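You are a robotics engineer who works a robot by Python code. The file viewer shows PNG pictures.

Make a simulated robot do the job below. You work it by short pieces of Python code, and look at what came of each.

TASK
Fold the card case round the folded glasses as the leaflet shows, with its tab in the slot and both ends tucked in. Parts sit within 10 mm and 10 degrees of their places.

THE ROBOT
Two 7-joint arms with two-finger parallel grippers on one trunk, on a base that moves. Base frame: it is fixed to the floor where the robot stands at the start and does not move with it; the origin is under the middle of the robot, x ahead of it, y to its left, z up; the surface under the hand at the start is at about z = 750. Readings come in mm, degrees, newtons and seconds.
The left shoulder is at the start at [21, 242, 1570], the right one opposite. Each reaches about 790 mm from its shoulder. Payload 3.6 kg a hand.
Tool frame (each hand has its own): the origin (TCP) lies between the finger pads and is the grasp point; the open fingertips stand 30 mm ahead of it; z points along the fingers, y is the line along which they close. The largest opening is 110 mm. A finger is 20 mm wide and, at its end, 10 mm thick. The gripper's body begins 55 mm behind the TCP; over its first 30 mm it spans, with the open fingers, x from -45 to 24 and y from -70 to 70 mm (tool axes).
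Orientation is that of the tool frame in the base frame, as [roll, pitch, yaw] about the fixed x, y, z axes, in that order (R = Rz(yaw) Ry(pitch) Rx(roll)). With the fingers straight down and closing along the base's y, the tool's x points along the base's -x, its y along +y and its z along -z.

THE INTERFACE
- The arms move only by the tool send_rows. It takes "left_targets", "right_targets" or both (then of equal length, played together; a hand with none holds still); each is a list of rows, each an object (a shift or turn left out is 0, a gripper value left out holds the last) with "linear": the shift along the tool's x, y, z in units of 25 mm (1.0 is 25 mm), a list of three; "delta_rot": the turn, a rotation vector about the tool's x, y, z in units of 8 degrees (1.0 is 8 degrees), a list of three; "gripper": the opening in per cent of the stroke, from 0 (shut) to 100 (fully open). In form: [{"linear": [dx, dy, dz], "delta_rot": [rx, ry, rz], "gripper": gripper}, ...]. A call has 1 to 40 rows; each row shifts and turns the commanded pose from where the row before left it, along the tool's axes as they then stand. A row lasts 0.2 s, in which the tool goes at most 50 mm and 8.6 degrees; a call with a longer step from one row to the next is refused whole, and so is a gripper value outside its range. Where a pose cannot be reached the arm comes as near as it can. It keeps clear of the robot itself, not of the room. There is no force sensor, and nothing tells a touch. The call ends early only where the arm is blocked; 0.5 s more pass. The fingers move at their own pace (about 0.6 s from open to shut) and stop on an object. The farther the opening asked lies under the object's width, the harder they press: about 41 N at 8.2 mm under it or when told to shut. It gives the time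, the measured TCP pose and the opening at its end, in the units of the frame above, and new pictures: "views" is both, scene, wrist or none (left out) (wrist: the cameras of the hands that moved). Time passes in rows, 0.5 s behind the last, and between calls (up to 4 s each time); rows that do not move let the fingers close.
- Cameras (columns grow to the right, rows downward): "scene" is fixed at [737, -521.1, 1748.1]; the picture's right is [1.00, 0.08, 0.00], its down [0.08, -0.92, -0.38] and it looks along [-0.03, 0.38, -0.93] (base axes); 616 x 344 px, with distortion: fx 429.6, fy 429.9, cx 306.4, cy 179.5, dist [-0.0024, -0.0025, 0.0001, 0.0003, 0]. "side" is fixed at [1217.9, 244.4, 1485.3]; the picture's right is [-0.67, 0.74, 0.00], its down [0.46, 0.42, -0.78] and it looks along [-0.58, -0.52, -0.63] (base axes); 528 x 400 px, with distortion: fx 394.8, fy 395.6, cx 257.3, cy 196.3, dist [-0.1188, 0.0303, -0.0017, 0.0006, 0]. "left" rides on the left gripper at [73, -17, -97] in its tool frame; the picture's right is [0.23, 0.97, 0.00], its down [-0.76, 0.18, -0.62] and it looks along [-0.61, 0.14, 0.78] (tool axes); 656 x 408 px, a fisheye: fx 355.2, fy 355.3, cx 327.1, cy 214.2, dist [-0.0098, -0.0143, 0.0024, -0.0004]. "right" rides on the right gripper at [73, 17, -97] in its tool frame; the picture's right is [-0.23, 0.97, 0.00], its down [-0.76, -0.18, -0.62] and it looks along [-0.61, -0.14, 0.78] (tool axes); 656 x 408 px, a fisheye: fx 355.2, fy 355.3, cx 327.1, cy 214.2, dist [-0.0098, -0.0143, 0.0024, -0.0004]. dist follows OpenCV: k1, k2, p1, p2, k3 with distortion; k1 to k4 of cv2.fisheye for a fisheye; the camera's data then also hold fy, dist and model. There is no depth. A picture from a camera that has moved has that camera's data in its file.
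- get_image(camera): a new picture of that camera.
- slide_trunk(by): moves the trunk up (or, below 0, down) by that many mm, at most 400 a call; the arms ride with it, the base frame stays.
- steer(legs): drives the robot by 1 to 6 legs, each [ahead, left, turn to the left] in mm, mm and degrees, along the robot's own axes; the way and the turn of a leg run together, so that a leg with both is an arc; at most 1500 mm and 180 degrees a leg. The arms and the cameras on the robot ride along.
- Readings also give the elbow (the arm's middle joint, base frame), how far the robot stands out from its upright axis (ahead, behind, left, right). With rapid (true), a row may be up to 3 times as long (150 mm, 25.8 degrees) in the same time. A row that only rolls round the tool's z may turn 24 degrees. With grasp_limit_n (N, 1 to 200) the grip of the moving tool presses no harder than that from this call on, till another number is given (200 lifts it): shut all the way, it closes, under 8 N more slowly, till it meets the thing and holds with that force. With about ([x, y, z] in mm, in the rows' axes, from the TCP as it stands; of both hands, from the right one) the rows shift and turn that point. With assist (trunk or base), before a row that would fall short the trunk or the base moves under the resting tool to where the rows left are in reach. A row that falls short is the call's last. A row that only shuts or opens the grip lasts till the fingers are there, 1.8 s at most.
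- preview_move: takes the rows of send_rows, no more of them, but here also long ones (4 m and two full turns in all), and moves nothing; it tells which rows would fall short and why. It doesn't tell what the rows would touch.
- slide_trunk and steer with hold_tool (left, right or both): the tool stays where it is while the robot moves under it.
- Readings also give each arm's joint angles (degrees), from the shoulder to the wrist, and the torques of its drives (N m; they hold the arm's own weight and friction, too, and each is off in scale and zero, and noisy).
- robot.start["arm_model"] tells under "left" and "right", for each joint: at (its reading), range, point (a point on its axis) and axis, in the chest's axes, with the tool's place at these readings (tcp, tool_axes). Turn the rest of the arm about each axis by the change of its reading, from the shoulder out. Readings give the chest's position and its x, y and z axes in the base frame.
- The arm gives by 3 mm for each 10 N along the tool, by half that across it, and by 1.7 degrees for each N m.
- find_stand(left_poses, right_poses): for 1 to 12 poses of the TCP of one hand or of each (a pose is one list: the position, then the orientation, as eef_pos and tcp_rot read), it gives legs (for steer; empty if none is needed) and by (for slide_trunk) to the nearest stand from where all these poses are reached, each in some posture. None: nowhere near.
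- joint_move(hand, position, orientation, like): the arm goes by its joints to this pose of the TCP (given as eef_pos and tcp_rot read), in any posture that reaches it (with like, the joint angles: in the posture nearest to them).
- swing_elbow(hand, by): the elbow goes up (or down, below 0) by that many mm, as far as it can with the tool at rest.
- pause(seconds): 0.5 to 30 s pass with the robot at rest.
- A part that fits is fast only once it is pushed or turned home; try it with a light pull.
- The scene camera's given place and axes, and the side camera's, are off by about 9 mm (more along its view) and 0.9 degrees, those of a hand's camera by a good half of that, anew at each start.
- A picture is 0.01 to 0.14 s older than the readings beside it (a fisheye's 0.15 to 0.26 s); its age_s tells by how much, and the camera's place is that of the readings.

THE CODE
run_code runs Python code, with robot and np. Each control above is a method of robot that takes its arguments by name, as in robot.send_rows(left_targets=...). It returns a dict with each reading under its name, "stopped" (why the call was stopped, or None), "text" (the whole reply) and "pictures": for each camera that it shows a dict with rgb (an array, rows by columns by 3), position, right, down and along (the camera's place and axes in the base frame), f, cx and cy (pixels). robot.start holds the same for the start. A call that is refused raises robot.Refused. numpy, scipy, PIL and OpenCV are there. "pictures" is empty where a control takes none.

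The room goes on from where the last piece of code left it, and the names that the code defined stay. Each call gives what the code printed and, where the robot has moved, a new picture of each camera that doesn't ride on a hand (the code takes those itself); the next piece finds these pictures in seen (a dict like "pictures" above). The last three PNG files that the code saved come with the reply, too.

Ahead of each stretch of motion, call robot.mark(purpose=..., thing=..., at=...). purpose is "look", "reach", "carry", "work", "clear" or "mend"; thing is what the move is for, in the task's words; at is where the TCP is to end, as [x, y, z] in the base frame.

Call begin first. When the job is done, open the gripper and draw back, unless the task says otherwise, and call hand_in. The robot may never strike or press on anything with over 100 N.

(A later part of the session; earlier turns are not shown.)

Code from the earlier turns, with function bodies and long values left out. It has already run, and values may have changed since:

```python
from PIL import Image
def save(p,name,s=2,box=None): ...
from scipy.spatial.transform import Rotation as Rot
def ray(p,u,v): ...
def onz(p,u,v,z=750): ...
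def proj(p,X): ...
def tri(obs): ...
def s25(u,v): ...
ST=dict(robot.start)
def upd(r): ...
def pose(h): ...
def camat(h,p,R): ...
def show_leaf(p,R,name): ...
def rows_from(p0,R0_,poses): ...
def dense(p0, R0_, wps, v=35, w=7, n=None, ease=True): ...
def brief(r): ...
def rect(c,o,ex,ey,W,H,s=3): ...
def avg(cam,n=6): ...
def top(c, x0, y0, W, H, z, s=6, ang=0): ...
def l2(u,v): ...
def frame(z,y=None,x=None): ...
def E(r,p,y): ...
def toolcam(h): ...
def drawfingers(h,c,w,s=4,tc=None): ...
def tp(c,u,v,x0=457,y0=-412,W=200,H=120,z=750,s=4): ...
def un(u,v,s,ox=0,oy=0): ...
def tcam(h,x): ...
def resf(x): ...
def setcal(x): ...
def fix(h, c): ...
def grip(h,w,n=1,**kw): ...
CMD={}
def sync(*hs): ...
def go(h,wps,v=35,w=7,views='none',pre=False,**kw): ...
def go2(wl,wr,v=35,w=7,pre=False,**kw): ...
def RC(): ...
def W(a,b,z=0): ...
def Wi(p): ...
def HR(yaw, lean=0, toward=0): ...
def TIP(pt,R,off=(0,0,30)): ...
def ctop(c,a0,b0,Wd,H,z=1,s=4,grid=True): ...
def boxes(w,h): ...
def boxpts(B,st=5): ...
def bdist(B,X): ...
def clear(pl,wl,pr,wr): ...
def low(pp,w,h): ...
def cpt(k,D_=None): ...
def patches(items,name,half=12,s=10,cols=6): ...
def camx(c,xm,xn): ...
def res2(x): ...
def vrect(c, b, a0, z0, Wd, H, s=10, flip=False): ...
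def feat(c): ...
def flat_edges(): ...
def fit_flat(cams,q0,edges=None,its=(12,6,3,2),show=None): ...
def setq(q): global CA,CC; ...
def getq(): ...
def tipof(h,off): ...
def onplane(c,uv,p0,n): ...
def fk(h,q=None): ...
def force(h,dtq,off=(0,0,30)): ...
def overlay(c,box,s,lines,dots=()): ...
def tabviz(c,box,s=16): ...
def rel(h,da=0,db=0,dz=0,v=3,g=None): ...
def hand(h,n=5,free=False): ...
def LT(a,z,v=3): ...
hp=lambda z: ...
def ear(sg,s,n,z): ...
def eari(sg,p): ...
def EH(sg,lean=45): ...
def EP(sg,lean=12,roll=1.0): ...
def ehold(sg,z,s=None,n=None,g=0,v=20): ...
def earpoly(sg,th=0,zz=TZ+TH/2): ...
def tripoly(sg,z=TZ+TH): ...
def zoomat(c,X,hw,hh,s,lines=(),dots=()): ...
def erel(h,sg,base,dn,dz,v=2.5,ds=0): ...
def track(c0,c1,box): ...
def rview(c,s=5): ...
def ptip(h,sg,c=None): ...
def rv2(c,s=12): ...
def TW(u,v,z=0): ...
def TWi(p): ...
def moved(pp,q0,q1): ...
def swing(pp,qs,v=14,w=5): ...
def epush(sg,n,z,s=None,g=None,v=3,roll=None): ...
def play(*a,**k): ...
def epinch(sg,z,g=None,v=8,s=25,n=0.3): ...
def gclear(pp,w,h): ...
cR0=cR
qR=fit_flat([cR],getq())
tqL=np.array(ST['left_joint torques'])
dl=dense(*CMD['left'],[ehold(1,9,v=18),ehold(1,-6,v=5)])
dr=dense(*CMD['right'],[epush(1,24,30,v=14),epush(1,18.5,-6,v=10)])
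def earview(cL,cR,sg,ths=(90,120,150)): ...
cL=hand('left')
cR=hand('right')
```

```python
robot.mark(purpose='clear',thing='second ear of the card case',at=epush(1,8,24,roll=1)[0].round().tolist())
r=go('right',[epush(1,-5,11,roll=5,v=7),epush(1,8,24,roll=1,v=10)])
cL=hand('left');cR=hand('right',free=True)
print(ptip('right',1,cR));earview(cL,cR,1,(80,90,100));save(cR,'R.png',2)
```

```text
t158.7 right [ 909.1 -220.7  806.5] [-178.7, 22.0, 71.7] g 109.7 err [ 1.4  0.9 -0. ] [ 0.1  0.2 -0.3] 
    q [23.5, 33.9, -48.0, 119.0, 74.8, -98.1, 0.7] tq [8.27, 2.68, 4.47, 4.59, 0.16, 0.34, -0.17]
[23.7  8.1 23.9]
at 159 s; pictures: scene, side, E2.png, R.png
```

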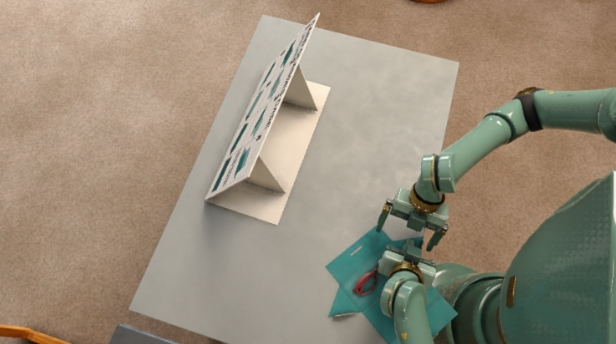

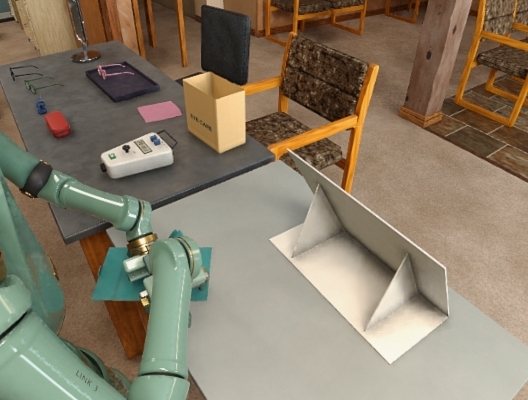

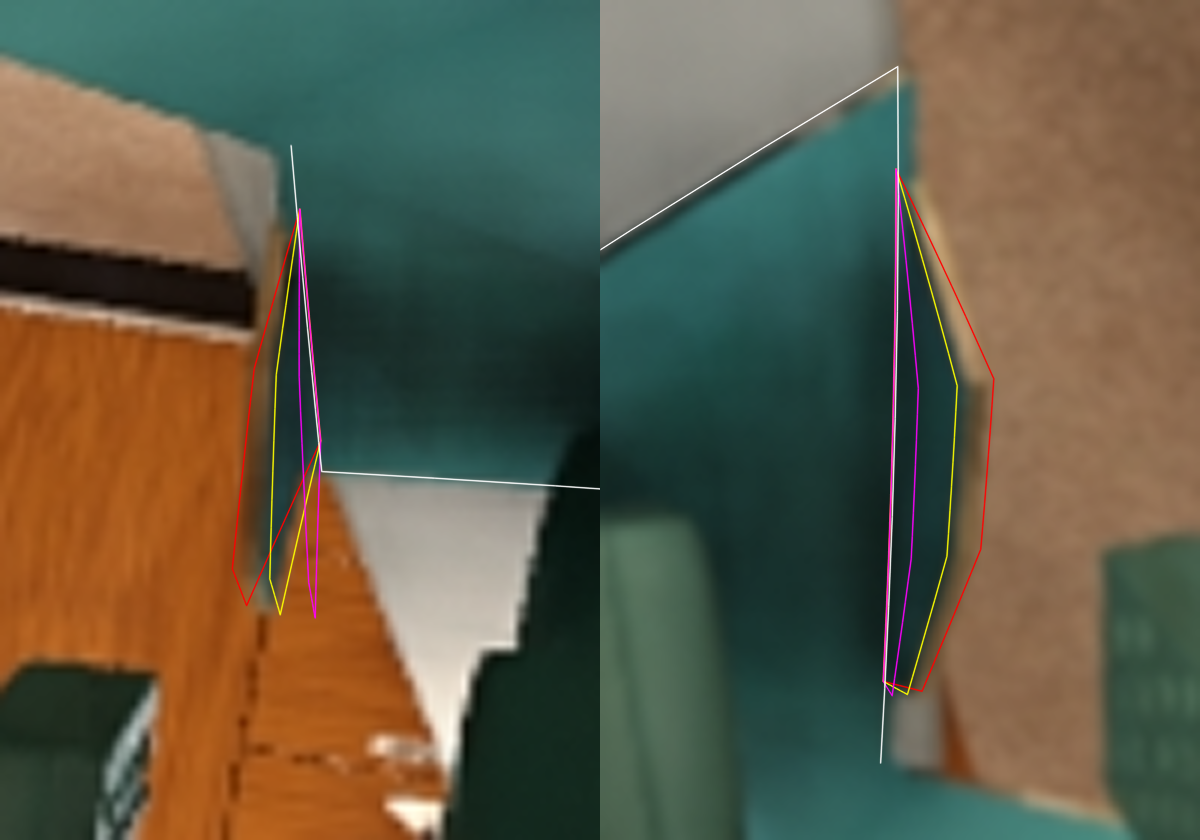

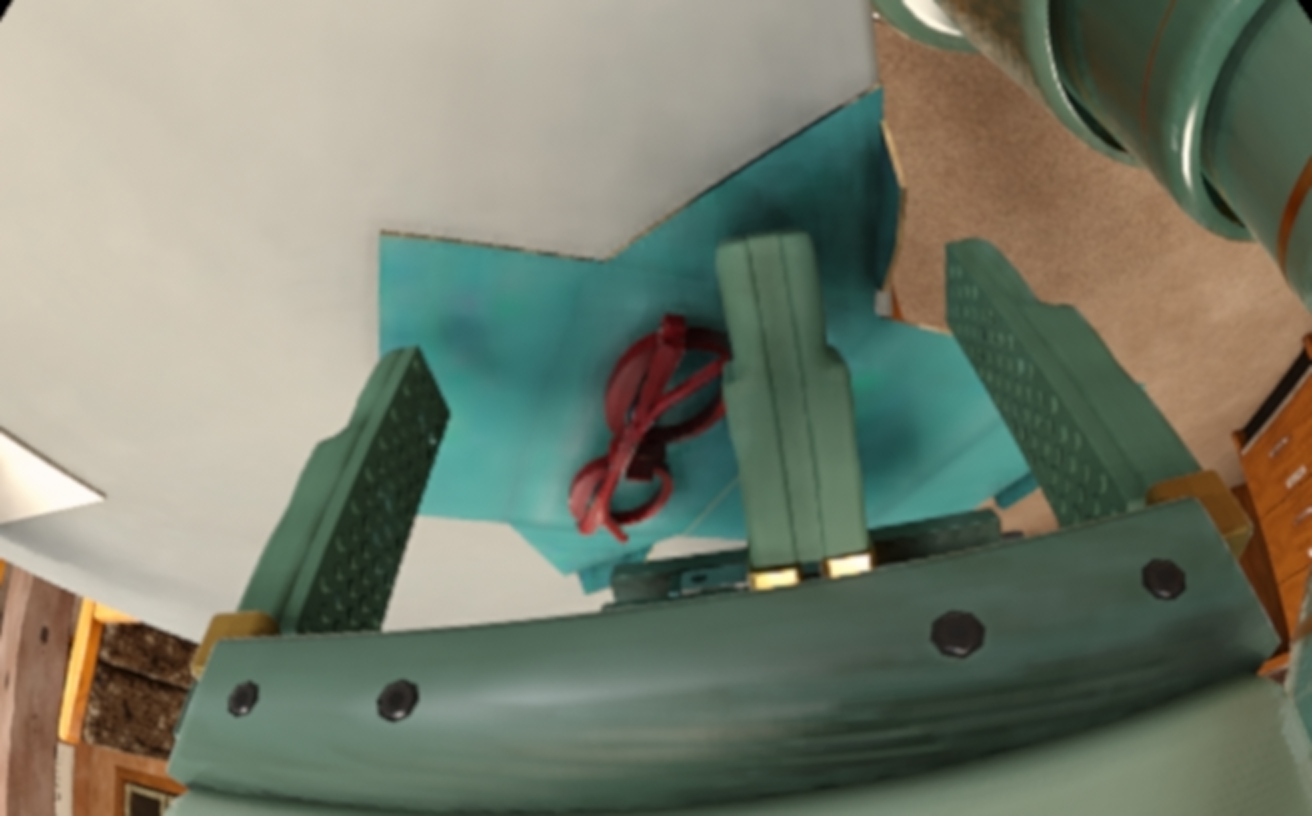

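```python
print('corner by hand cams',TWi(onz(cR0,122.5,97.5,752)),TWi(onz(cR,52,248,752)),TWi(onz(cR0,40,20,752)))
sc=avg('scene');sd=avg('side')
for nm,a,b in(('base near-left',(277.5,224),(269.5,239.5)),('base near-right',(330,87.5),(390.5,363.5)),('top left',(249,179),(288.5,150)),('top right',(319,13),(446,268))):
    X,e=tri([(sc,*a),(sd,*b)]);print(nm,TWi(X).round(),e)
q2=getq();p3=TW(-66,30);q3=np.array([p3[0],p3[1],-194.2])
def qT(u,v,ca): p=TW(u,v);return np.array([p[0],p[1],ca])
def epinch(sg,z,g=None,v=8,s=25,n=0.3,flip=False): R=HR(sg*120+(180 if flip else 0));return (TIP(ear(sg,s,n,z),R),R,g,v)
def prev(h,wps,**k):
    # preview a long path with coarse rows
    d=dense(*CMD[h],[(w[0],w[1],None,120) for w in wps],w=25,ease=False)
    r=robot.preview_move(**{h+'_targets':rows_from(*CMD[h],d)});print(len(d),r['text']);return r
path=[q2,qT(-105,-55,-97),qT(-92,-10,-146),q3]
for flip in(False,True):
    e=epinch(1,4.5,n=1.2,flip=flip);sw=swing(e[:2],path)
    mid=[(TIP(ear(1,25,0,45),HR(210)),HR(210))] if flip else []
    r=prev('right',mid+[epinch(1,30,flip=flip),e]+sw[::2]+[sw[-1]]);print([k for k in r if k not in('text',)])
    print([TWi(x[0]).round().tolist() for x in sw[::3]])
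```

```text
corner by hand cams [-334.2  -49.5    2. ] [-328.2  -48.5    2. ] [-372.2   93.6    2. ]
base near-left [-295.  -68.  -11.] [0.4, 0.4]
base near-right [-298.  357.  -22.] [2.8, 2.8]
top left [-338.  -68.  251.] [3.4, 3.4]
top right [-339.  359.  249.] [4.0, 4.0]
7 right hand would fall short: row 4, 5, 6, 7 (row 4: the arm would meet the other arm; short by 4.0 mm and 3.0 degrees; the last pose is in reach with the trunk moved by -100.0 mm; with assist the robot looks for a place from which the rows are in reach)
['stopped', 'right hand would fall short', 'pictures']
[[12.0, -3.0, 34.0], [24.0, -21.0, 34.0], [24.0, -44.0, 34.0], [23.0, -68.0, 34.0], [13.0, -89.0, 34.0], [-7.0, -104.0, 34.0], [-31.0, -111.0, 34.0], [-59.0, -106.0, 34.0]]
14 right hand would fall short: row 12, 13, 14 (row 12: the arm would meet the other arm; short by 32.0 mm and 25.0 degrees; the last pose is in reach with the trunk moved by -100.0 mm; with assist the robot looks for a place from which the rows are in reach)
['stopped', 'right hand would fall short', 'pictures']
[[12.0, -3.0, 34.0], [24.0, -21.0, 34.0], [24.0, -44.0, 34.0], [23.0, -68.0, 34.0], [13.0, -89.0, 34.0], [-7.0, -104.0, 34.0], [-31.0, -111.0, 34.0], [-59.0, -106.0, 34.0]]
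at 159 s; pictures: scene, side
```

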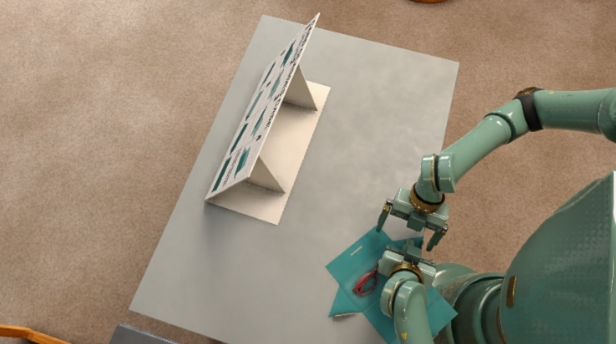

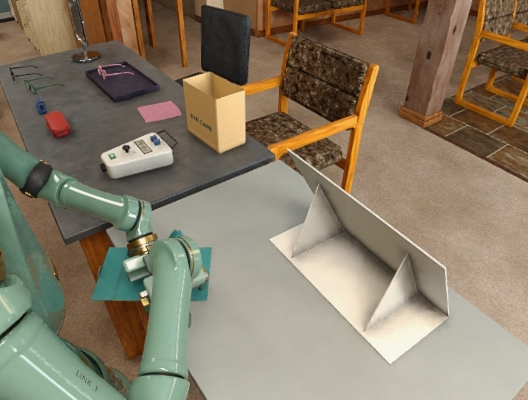

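```python
def prev2(wl,wr):
    f=lambda h,wps:dense(*CMD[h],[(w[0],w[1],None,150) for w in wps],w=25,ease=False)
    a=f('left',wl);b=wr if isinstance(wr[0],str) else f('right',wr)
    n=max(len(a),len(b));a+=[a[-1]]*(n-len(a));b+=[b[-1]]*(n-len(b))
    r=robot.preview_move(left_targets=rows_from(*CMD['left'],a),right_targets=rows_from(*CMD['right'],b));print(n,r['text']);return r
def whold(sg,z,b=87,lean=45,g=36,v=20,a=0,roll=0):
    R=Rot.from_rotvec(RC().apply([0,1,0])*roll,degrees=True)*HR(sg*90,lean,sg*90);return (TIP((a,sg*b,z),R,(10,0,30)),R,g,v)
setq(q3);parkL=whold(1,60,b=230);setq(q2)
print(TWi(parkL[0]),parkL[1].as_euler('xyz',degrees=True),CMD['left'][1].as_euler('xyz',degrees=True))
path=[q2,qT(-112,-60,-97),qT(-95,-12,-146),q3]
for flip in(False,True):
    e=epinch(1,4.5,n=1.2,flip=flip);sw=swing(e[:2],path)
    mid=[(TIP(ear(1,25,0,45),HR(210)),HR(210))] if flip else []
    r=prev2([parkL],mid+[epinch(1,30,flip=flip),e]+sw[::2]+[sw[-1]])
import robot as _r if False else None
```

```text
Traceback (most recent call last):
  File "code91", line 15
    import robot as _r if False else None
                       ^^
SyntaxError: invalid syntax
at 159 s; pictures: none, as the robot has not moved
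```

```python
def prev2(wl,wr):
    f=lambda h,wps:dense(*CMD[h],[(w[0],w[1],None,150) for w in wps],w=25,ease=False)
    a=f('left',wl);b=f('right',wr)
    n=max(len(a),len(b));a+=[a[-1]]*(n-len(a));b+=[b[-1]]*(n-len(b))
    r=robot.preview_move(left_targets=rows_from(*CMD['left'],a),right_targets=rows_from(*CMD['right'],b));print(n,r['text']);return r
def whold(sg,z,b=87,lean=45,g=36,v=20,a=0,roll=0):
    R=Rot.from_rotvec(RC().apply([0,1,0])*roll,degrees=True)*HR(sg*90,lean,sg*90);return (TIP((a,sg*b,z),R,(10,0,30)),R,g,v)
setq(q3);parkL=whold(1,60,b=230);setq(q2)
print(TWi(parkL[0]),parkL[1].as_euler('xyz',degrees=True),CMD['left'][1].as_euler('xyz',degrees=True))
path=[q2,qT(-112,-60,-97),qT(-95,-12,-146),q3]
for flip in(False,True):
    e=epinch(1,4.5,n=1.2,flip=flip);sw=swing(e[:2],path)
    mid=[(TIP(ear(1,25,0,45),HR(210)),HR(210))] if flip else []
    r=prev2([parkL],mid+[epinch(1,30,flip=flip),e]+sw[::2]+[sw[-1]])
```

```text
[ -66.  -214.1   88.3] [ 180.    45.  -104.2] [ 180.    46.  -108.5]
7 every row is in reach
14 every row is in reach
at 159 s; pictures: scene, side
```

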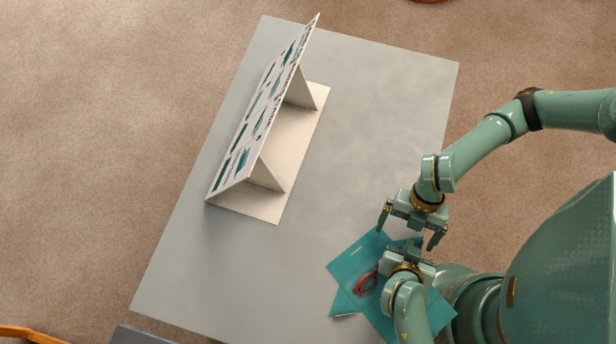

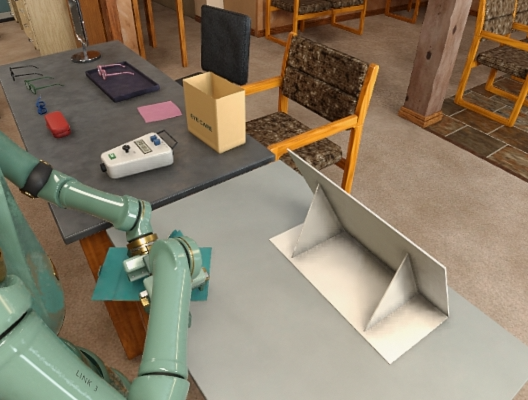

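```python
p,R=CMD['left']
wl=[rel('left',0,0,12,v=6),(p+[0,0,20]+R.apply([0,0,-35]),R,None,22),(W(35,10,85),R,36,40),(parkL[0],parkL[1],36,40)]
dl=dense(*CMD['left'],wl)
wr=[(TIP(ear(1,22,-8,45),HR(150,8,120)),HR(150,8,120),26,20),(TIP(ear(1,25,0,45),HR(225)),HR(225),None,20),epinch(1,26,None,10,n=1.2,flip=True),epinch(1,5,None,8,n=1.2,flip=True)]
dr=[(*CMD['right'],None)]*2+dense(*CMD['right'],wr,w=8.3)
n=max(len(dr),len(dl));dl+=[dl[-1]]*(n-len(dl));dr+=[dr[-1]]*(n-len(dr))
GL=np.array([W(a,b,z) for a,b,z in[(1,68,16),(-17,72,10),(0,60,16),(-15,0,22),(-15,-40,22),(-15,40,22),(0,-65,20),(15,0,10)]])
for i,(a,b) in enumerate(zip(dl,dr)): print(i,clear(a[:2],0,b[:2],110 if i<6 else 26).min(),min(low(a[:2],0,'left')),gclear(a[:2],10,'left'),gclear(b[:2],110 if i<6 else 26,'right'),min(low(b[:2],26,'right')))
r=play(dl,dr,pre=True)
```

```text
0 18.0 -3.2 4.0 56.0 24.6
1 18.0 2.3 8.0 56.0 24.6
2 23.0 11.4 15.0 52.0 26.5
3 17.0 27.4 20.0 44.0 30.6
4 25.0 41.7 26.0 39.0 35.0
5 41.0 52.5 41.0 37.0 39.8
6 77.0 57.6 48.0 45.0 42.2
7 99.0 58.6 58.0 45.0 42.4
8 126.0 59.6 64.0 46.0 42.6
9 140.0 60.0 72.0 45.0 42.9
10 143.0 60.0 72.0 45.0 43.2
11 144.0 60.0 72.0 44.0 43.5
12 141.0 60.0 72.0 45.0 43.9
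13 138.0 60.0 72.0 46.0 44.3
14 136.0 60.0 72.0 48.0 44.7
15 137.0 60.0 72.0 50.0 44.3
16 141.0 60.0 72.0 51.0 42.2
17 145.0 60.0 72.0 53.0 40.1
18 141.0 60.0 72.0 54.0 38.0
19 132.0 60.0 72.0 54.0 35.9
20 124.0 60.0 72.0 51.0 33.8
21 120.0 60.0 72.0 47.0 31.7
22 118.0 60.0 72.0 44.0 29.7
23 116.0 60.0 72.0 42.0 27.6
24 110.0 60.0 72.0 39.0 24.0
25 106.0 60.0 72.0 38.0 16.1
26 102.0 60.0 72.0 37.0 8.2
27 101.0 60.0 72.0 35.0 5.0
PRE: every row is in reach
at 159 s; pictures: scene, side
```

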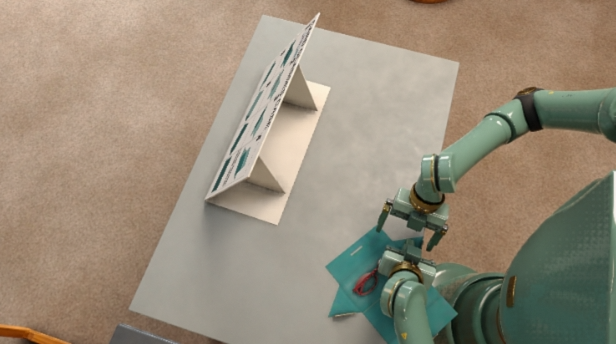

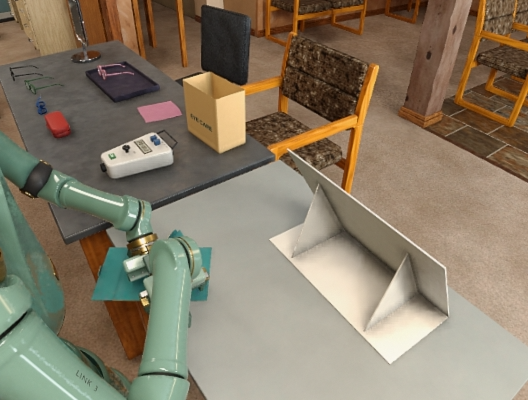

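```python
dl=dense(*CMD['left'],wl);dr=[(*CMD['right'],None)]*4+dense(*CMD['right'],wr,w=8.3)
robot.mark(purpose='reach',thing='second ear, as a handle to turn the card',at=wr[-1][0].round().tolist())
r=play(dl,dr)
cL=hand('left',free=True);cR=hand('right',free=True)
q=fit_flat([cR],getq());print(q-getq())
save(cR,'R.png',2);save(cL,'L.png',2)
```

```text
t165.0 left [ 830.  -431.2  836.9] [-180.0, 45.0, -104.0] g 35.9 err [ 0.5 -0.4 -1.4] [-0.  -0.   0.2] 
    q [29.4, 48.6, -50.0, 112.0, 99.4, -65.5, -35.1] tq [11.69, 4.01, 6.99, 5.5, 0.69, 0.56, -0.04]
t165.0 right [ 951.4 -236.8  783.8] [-179.8, 0.1, -108.5] g 26.1 err [-0.6  2.7 -1.2] [ 0.  -0.2 -0. ] 
    q [37.4, 29.1, -72.7, 118.0, 78.8, -120.7, -147.2] tq [8.48, 0.49, 4.14, 4.67, -0.09, 0.06, -0.16]
fit [851.27, -313.82, -48.61] n 69 rms px 0.44
[ 2.6 -0.8 -0.2]
at 165 s; pictures: scene, side, R.png, L.png
```

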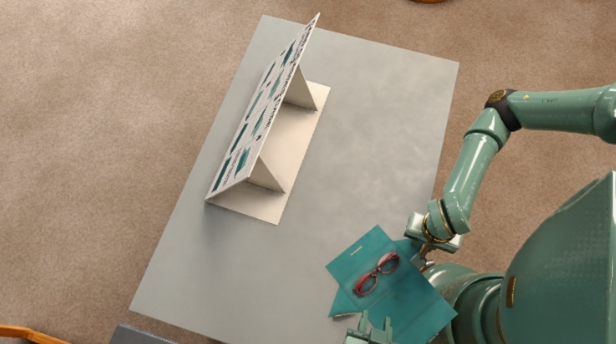

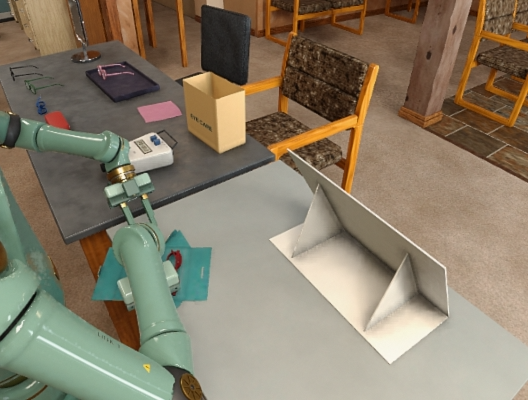

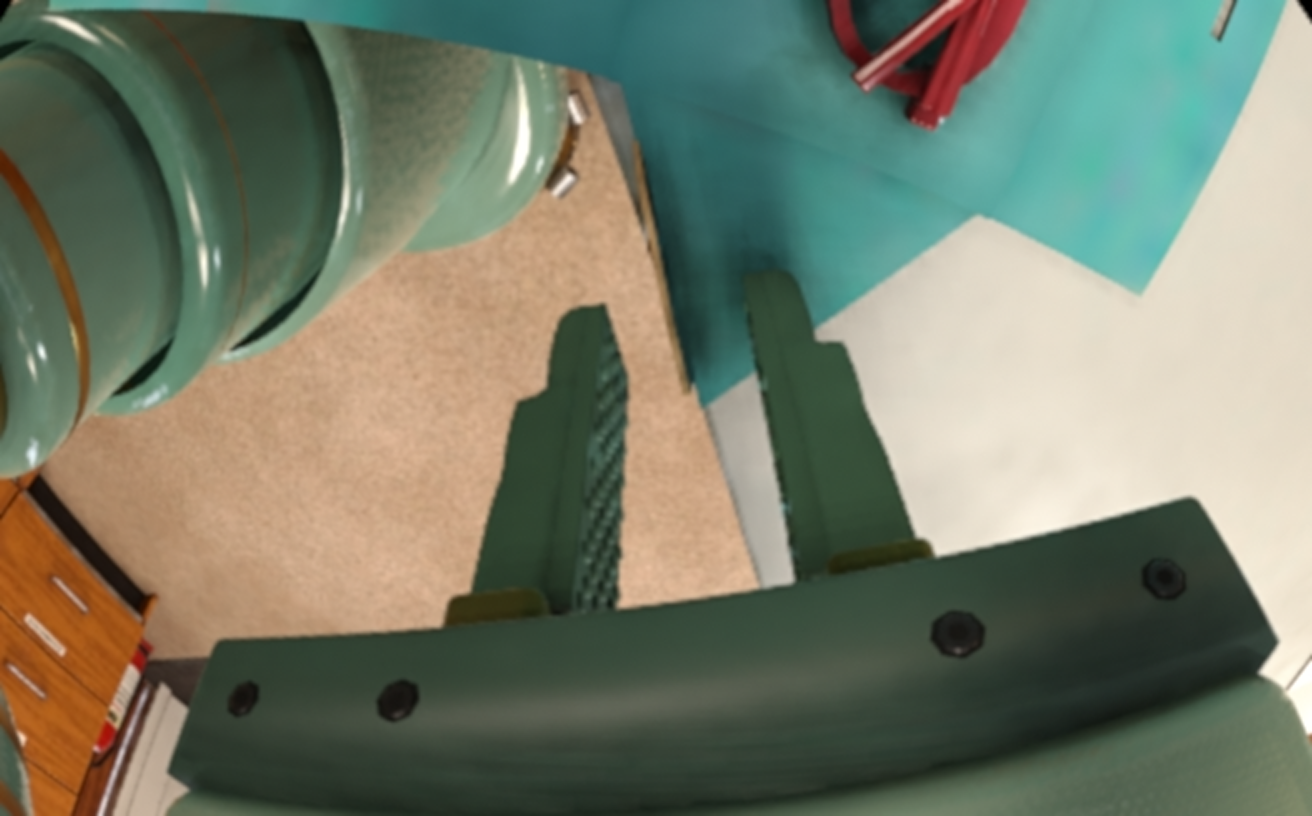

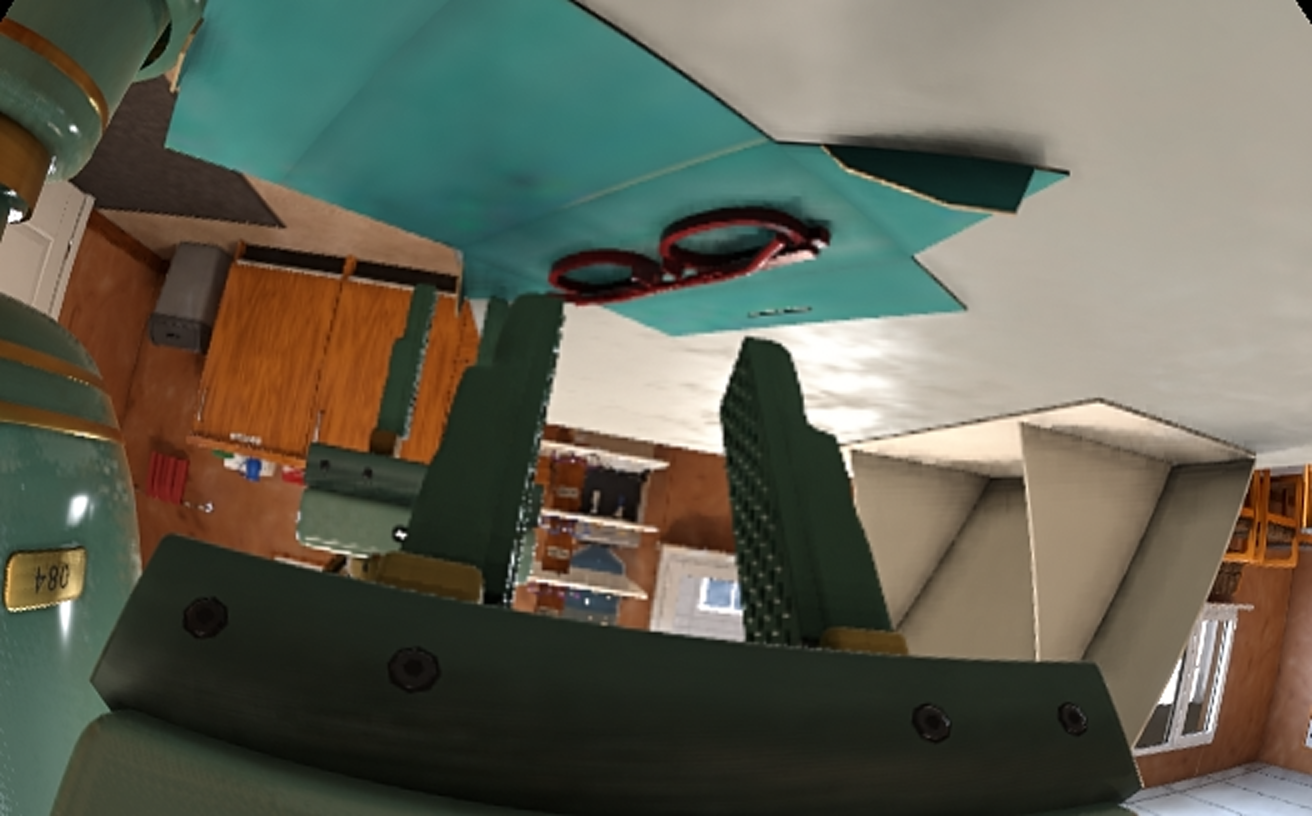

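```python
grip('right',0)
sw=swing(CMD['right'],path)
robot.mark(purpose='carry',thing='card with the glasses, turned for the front wall',at=sw[-1][0].round().tolist())
r=go('right',sw,w=5)
setq(q3)
cL=hand('left',free=True);cR=hand('right',free=True)
q=fit_flat([cR],getq());print(q-getq());qL=fit_flat([cL],getq());print(qL-getq())
save(cR,'R.png',2);save(cL,'L.png',2)
```

```text
t 166.4 stopped None
 left [830.0, -431.2, 836.9] [-180.0, 45.0, -104.0] g35.9 q[29.4, 48.6, -50.0, 112.0, 99.4, -65.5, -35.2]
 right [951.6, -236.3, 783.9] [179.9, -0.1, -108.5] g0.3 q[37.3, 29.4, -72.7, 118.3, 78.4, -120.4, -147.4]
t172.9 right [ 846.  -312.5  783.1] [180.0, 0.0, 105.6] g 0.3 err [ 0.7  0.5 -1.9] [ 0.   0.  -0.2] 
    q [32.5, 1.2, -53.0, 90.8, 69.4, -131.9, -15.6] tq [10.96, -4.46, 2.8, 5.13, -0.1, -0.05, -0.15]
fit [887.24, -193.79, -193.77] n 57 rms px 0.36
[-2.1  0.3  0.4]
fit [888.2, -190.54, -191.96] n 101 rms px 0.6
[-1.2  3.6  2.2]
at 173 s; pictures: scene, side, R.png, L.png
```

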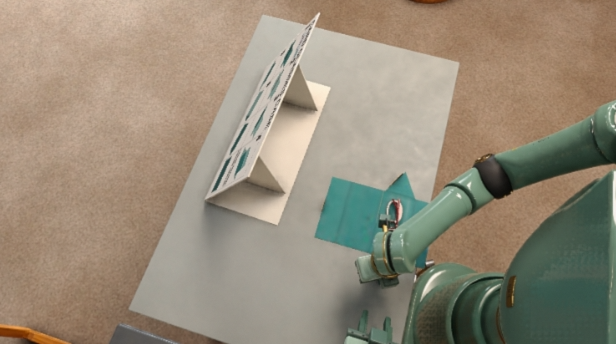

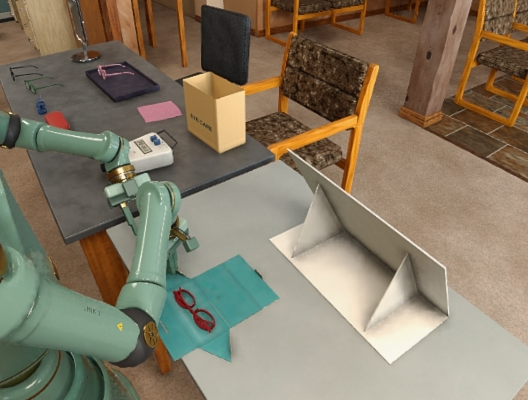

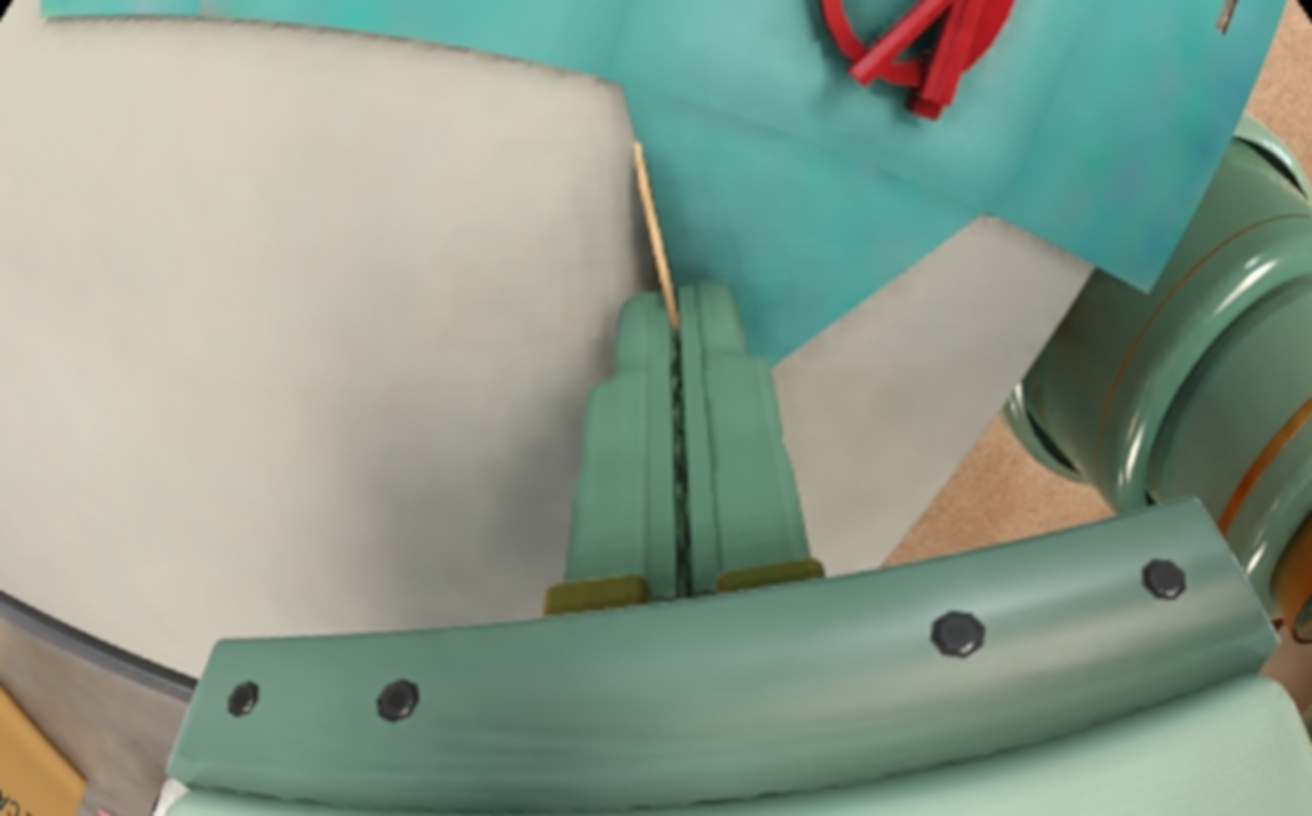

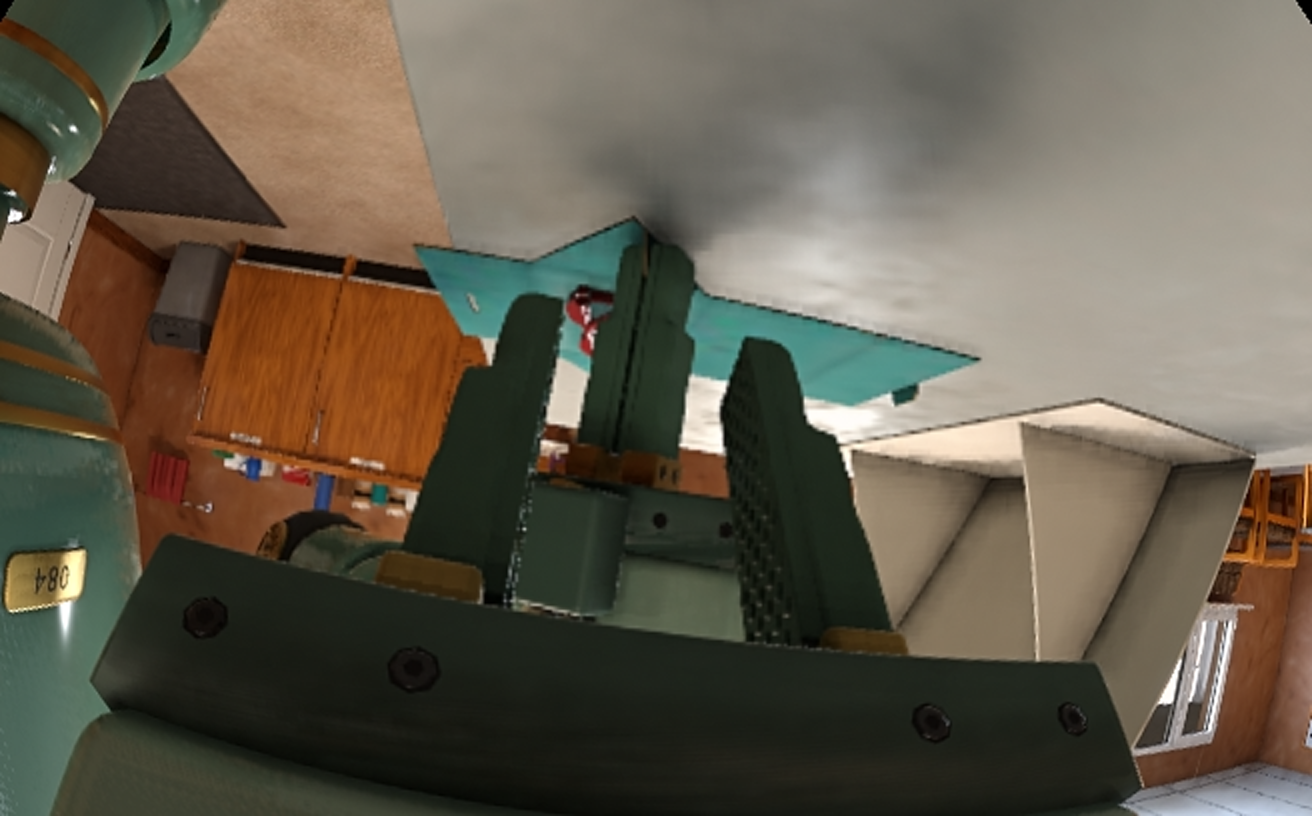

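```python
setq(q)
def ehold2(sg,z,g=None,v=8,s=27,n=0.6,lean=42): R=HR(sg*120,lean,sg*120);return (TIP(ear(sg,s,n,z),R,(10,0,30)),R,g,v)
WB=55
def fpose(a,z,rho,w=110,b=None,g=None,v=6,fing=1,bl=0):
    # right hand, closing along a; inner tip edge of the front (fing=1) or back (fing=-1) finger at (a,z); rho: lean to the front
    R=Rot.from_rotvec(RC().apply([0,-1,0])*rho,degrees=True)*HR(-90,bl,-90);return (TIP((a,WB if b is None else b,z),R,(0,fing*w/2,30)),R,g,v)
def fwall(th,rho,d=9,v=6):
    t=np.radians(th);r=np.radians(rho)
    if th<90-rho: C=np.array([-40.5-49.5*np.cos(t),1.25+49.5*np.sin(t)])+d*np.array([np.sin(r),-np.cos(r)])-.5*np.array([np.cos(r),np.sin(r)])
    else: C=np.array([-40.5-(49.5-d)*np.cos(t)-.55*np.sin(t),1.25+(49.5-d)*np.sin(t)-.55*np.cos(t)])
    return fpose(*C,rho,v=v)
wr=[rel('right',0,0,28,v=12),(W(-15,85,85),HR(-78,6,180),110,30),fpose(-104,40,22,g=110,v=30)]
dr=dense(*CMD['right'],wr)
e=ehold2(1,24,24,25);wl=[(e[0]+e[1].apply([0,0,-15]),e[1],24,22)]
dl=[(*CMD['left'],None)]*4+dense(*CMD['left'],wl)
n=max(len(dr),len(dl));dl+=[dl[-1]]*(n-len(dl));dr+=[dr[-1]]*(n-len(dr))
GL=np.array([W(a,b,z) for a,b,z in[(1,68,16),(-17,72,10),(0,60,16),(-15,0,22),(-15,-40,22),(-15,40,22),(0,-65,20),(15,0,10)]])
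for i,(a,b) in enumerate(zip(dl,dr)): print(i,clear(a[:2],30,b[:2],110 if i>2 else 26).min(),min(low(a[:2],0,'left')),gclear(b[:2],110 if i>2 else 26,'right'),min(low(b[:2],110,'right')))
r=prev2(wl+[ehold2(1,2)],wr+[fpose(-95,-7,22)])
r=prev2(wl+[ehold2(1,2)],wr+[fpose(-95,-7,22),fwall(0,22),fwall(45,22),fwall(90,10),fwall(140,5)])
for th,ro in((0,22),(45,22),(90,10),(140,5)): print(clear(ehold2(1,2)[:2],0,fwall(th,ro)[:2],110).min(),gclear(fwall(th,ro)[:2],110,'right'))
print(low(ehold2(1,1.8)[:2],0,'left'))
```

```text
0 34.0 60.0 37.0 10.3
1 39.0 60.0 38.0 20.9
2 44.0 60.0 41.0 31.4
3 60.0 60.0 38.0 37.3
4 74.0 57.4 48.0 42.4
5 78.0 52.4 59.0 47.5
6 61.0 47.3 60.0 44.8
7 39.0 42.2 59.0 40.9
8 21.0 37.2 61.0 37.5
9 17.0 35.1 61.0 36.3
3 every row is in reach
4 every row is in reach
3.0 23.0
16.0 58.0
16.0 33.0
17.0 7.0
[55.6, 70.5, 99.3, 24.8, 1.8, 17.5, 1.8, 17.5]
at 173 s; pictures: scene, side
```

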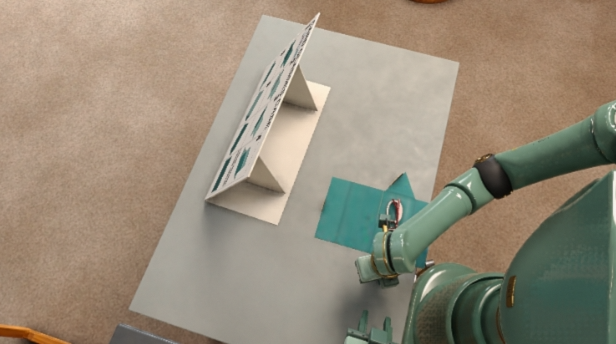

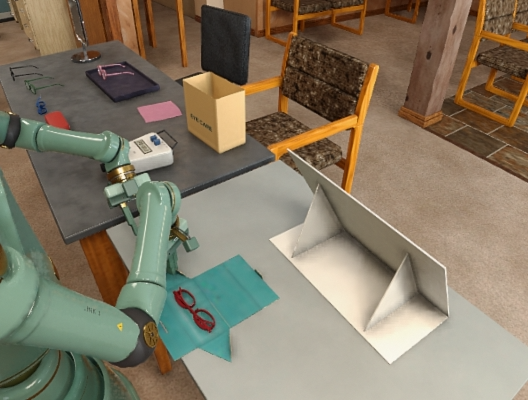

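```python
WB=38
wr=[rel('right',0,0,28,v=12),(W(-15,80,85),HR(-78,6,180),110,30),fpose(-102,40,22,g=110,v=30)]
dr=dense(*CMD['right'],wr);dl=[(*CMD['left'],None)]*4+dense(*CMD['left'],wl)
print([clear(ehold2(1,2)[:2],0,fwall(th,ro)[:2],110).min() for th,ro in((0,22),(20,22),(45,22),(90,10),(140,5))])
robot.mark(purpose='clear',thing='second ear',at=rel('right',0,0,28)[0].round().tolist())
grip('right',20)
robot.mark(purpose='reach',thing='front wall (right finger), with the left hand to hold the card by its ear',at=fpose(-95,-7,22)[0].round().tolist())
r=play(dl,dr)
cL=hand('left',free=True);cR=hand('right',free=True)
q=fit_flat([cR],getq());print(q-getq());qL=fit_flat([cL],getq());print(qL-getq())
save(cR,'R.png',2);save(cL,'L.png',2)
```

```text
[np.float64(20.0), np.float64(23.0), np.float64(30.0), np.float64(30.0), np.float64(30.0)]
t 173.6 stopped None
 left [830.0, -431.2, 836.8] [-180.0, 45.0, -104.0] g35.9 q[29.3, 48.6, -50.0, 111.9, 99.4, -65.5, -35.2]
 right [845.2, -312.4, 784.3] [180.0, 0.0, 105.6] g20.5 q[32.5, 1.1, -53.0, 90.8, 69.6, -132.1, -15.5]
t176.0 left [ 850.5 -333.7  813.1] [179.9, 42.0, -73.8] g 24.0 err [ 0.1 -1.  -1. ] [-0.   0.1  0. ] 
    q [19.7, 28.3, -51.4, 116.7, 48.3, -68.6, 15.8] tq [9.22, -0.1, 4.08, 7.64, -0.07, 0.53, 0.0]
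t176.0 right [ 940.2 -245.4  836.8] [-158.0, 0.2, 76.5] g 109.6 err [ 1.5  0.1 -1.6] [-0.2  0.   0.3] 
    q [18.0, 21.9, -59.6, 131.5, 51.9, -135.8, 22.9] tq [5.88, -0.54, 2.35, 4.57, -0.26, -0.22, -0.15]
fit [887.96, -192.15, -194.08] n 130 rms px 0.28
[ 0.7  1.6 -0.3]
fit [886.24, -190.51, -193.02] n 116 rms px 0.84
[-1.   3.3  0.7]
at 176 s; pictures: scene, side, R.png, L.png
```

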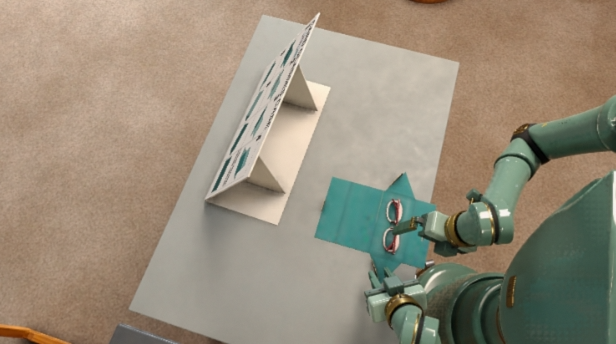

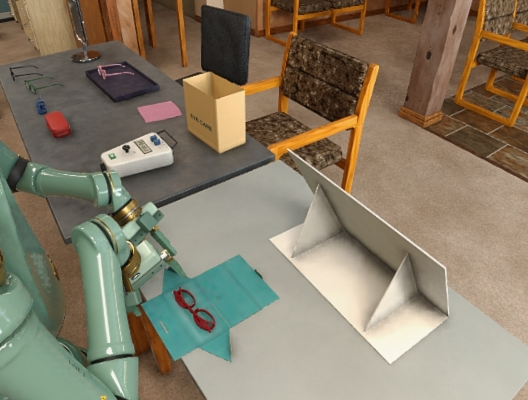

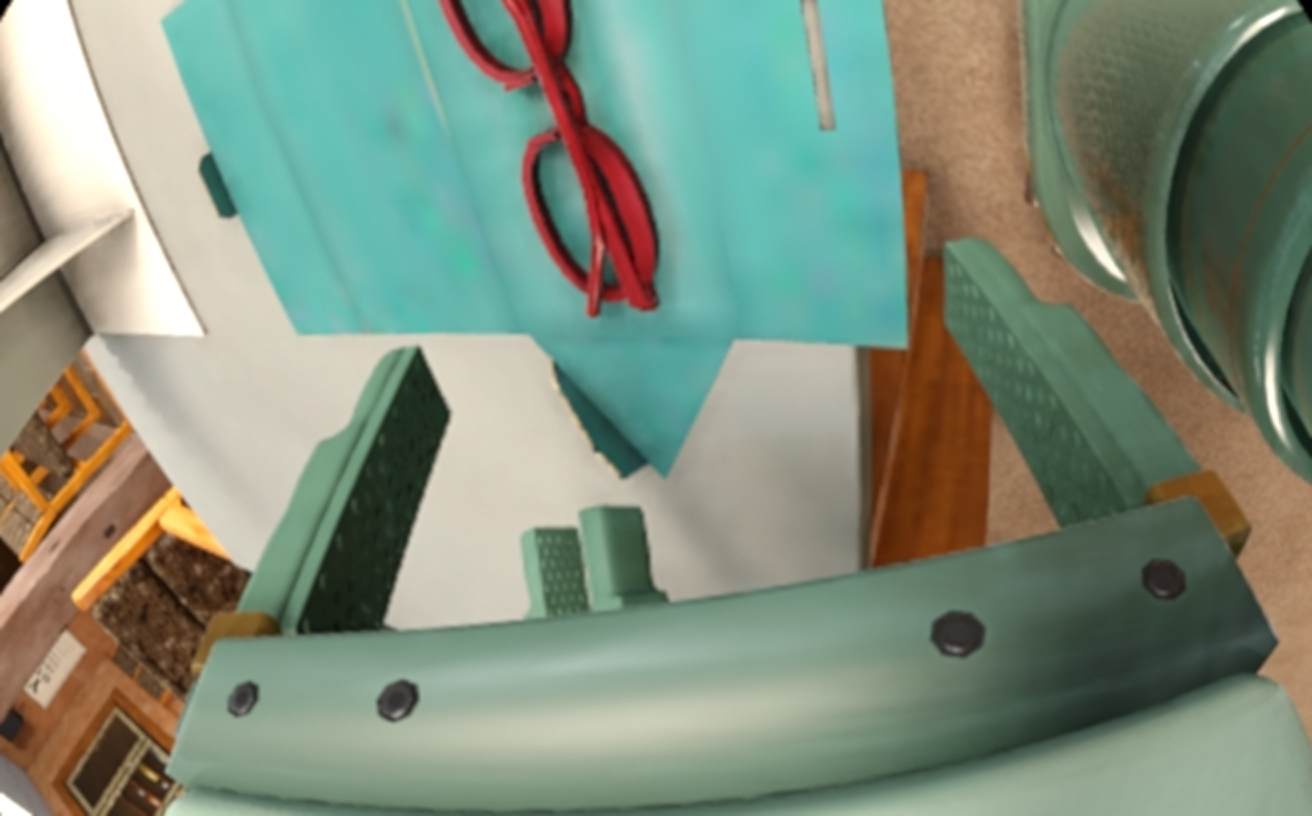

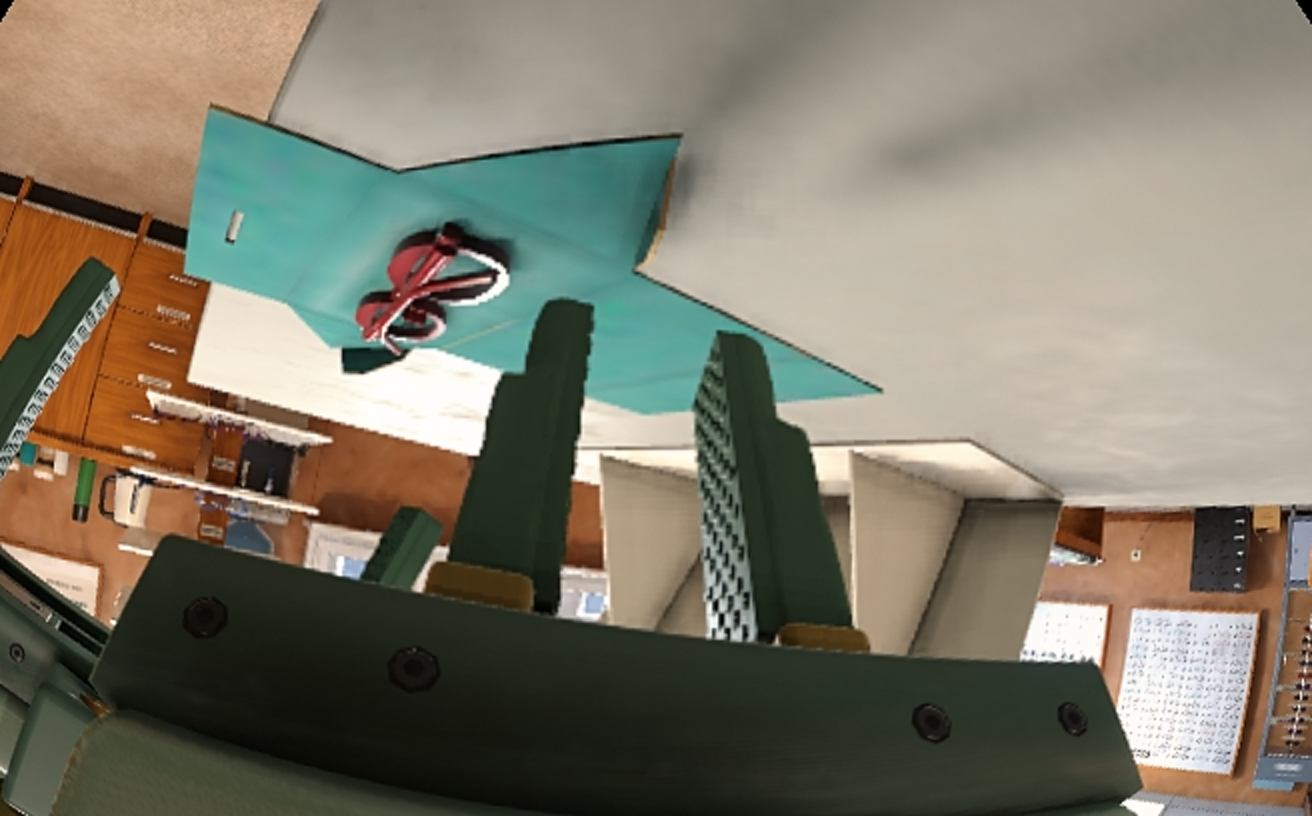

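```python
setq(q)
Image.fromarray(zoomat(cL,W(*ear(1,45,-25,3)),110,70,6,[(earpoly(1,90),(255,255,0)),(tripoly(1),(255,255,255)),([W(-90,81.7,1.8),W(-40,81.7,1.8)],(255,255,255))])).save('E1.png')
for nm,a,b in(('temple tip',(247.5,140.5),(297,157.5)),('hinge +b',(225.5,113),(323,153))):
    X,e=tri([(cL,*a),(cR,*b)]);print(nm,Wi(X),e)
Image.fromarray(ctop(cR,-20,20,170,170,z=9,s=5)).save('E2.png')
print(Wi(cR['position']),Wi(cL['position']))
```

```text
temple tip [ 1.4 67.  14.1] [1.2, 1.2]
hinge +b [-14.2  68.4   5.2] [1.0, 1.0]
[-107.7  -33.8  170.3] [-72.5 241.3  82.8]
at 176 s; pictures: E1.png, E2.png
```

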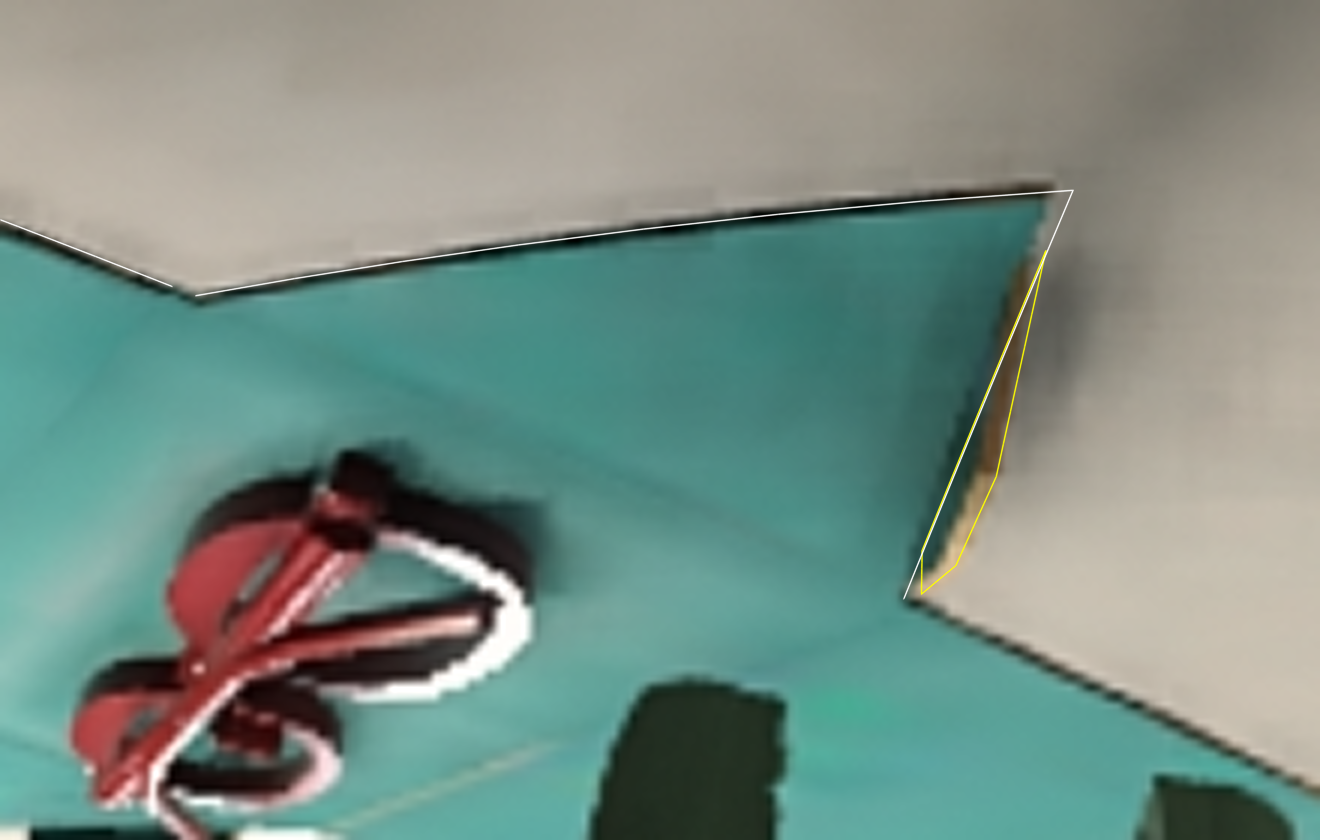

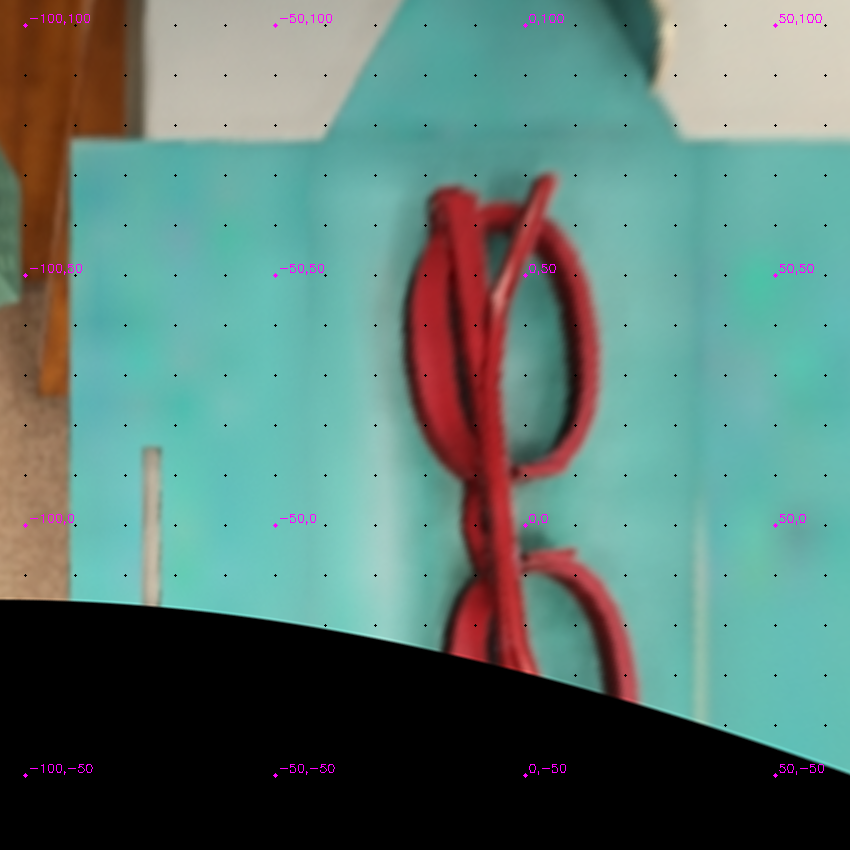

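```python
sc=avg('scene',16);sd=avg('side',16)
qs=fit_flat([sc],getq()+[25,-10,0],its=(30,15,6,3));qd=fit_flat([sd],getq()+[25,-10,0],its=(30,15,6,3))
q3=getq()
setq(qs);a=ctop(sc,0,0,120,200,z=5,s=5);setq(qd);b=ctop(sd,0,0,120,200,z=5,s=5);setq(q3)
c=ctop(cR,0,0,120,200,z=5,s=5)
Image.fromarray(np.hstack([a,b,c])).save('E1.png')
Image.fromarray(ctop(cL,0,0,120,200,z=5,s=5)).save('E2.png')
```

```text
fit [919.73, -217.07, -191.93] n 206 rms px 0.26
fit [933.18, -204.09, -192.01] n 233 rms px 0.22
at 176 s; pictures: E1.png, E2.png
```

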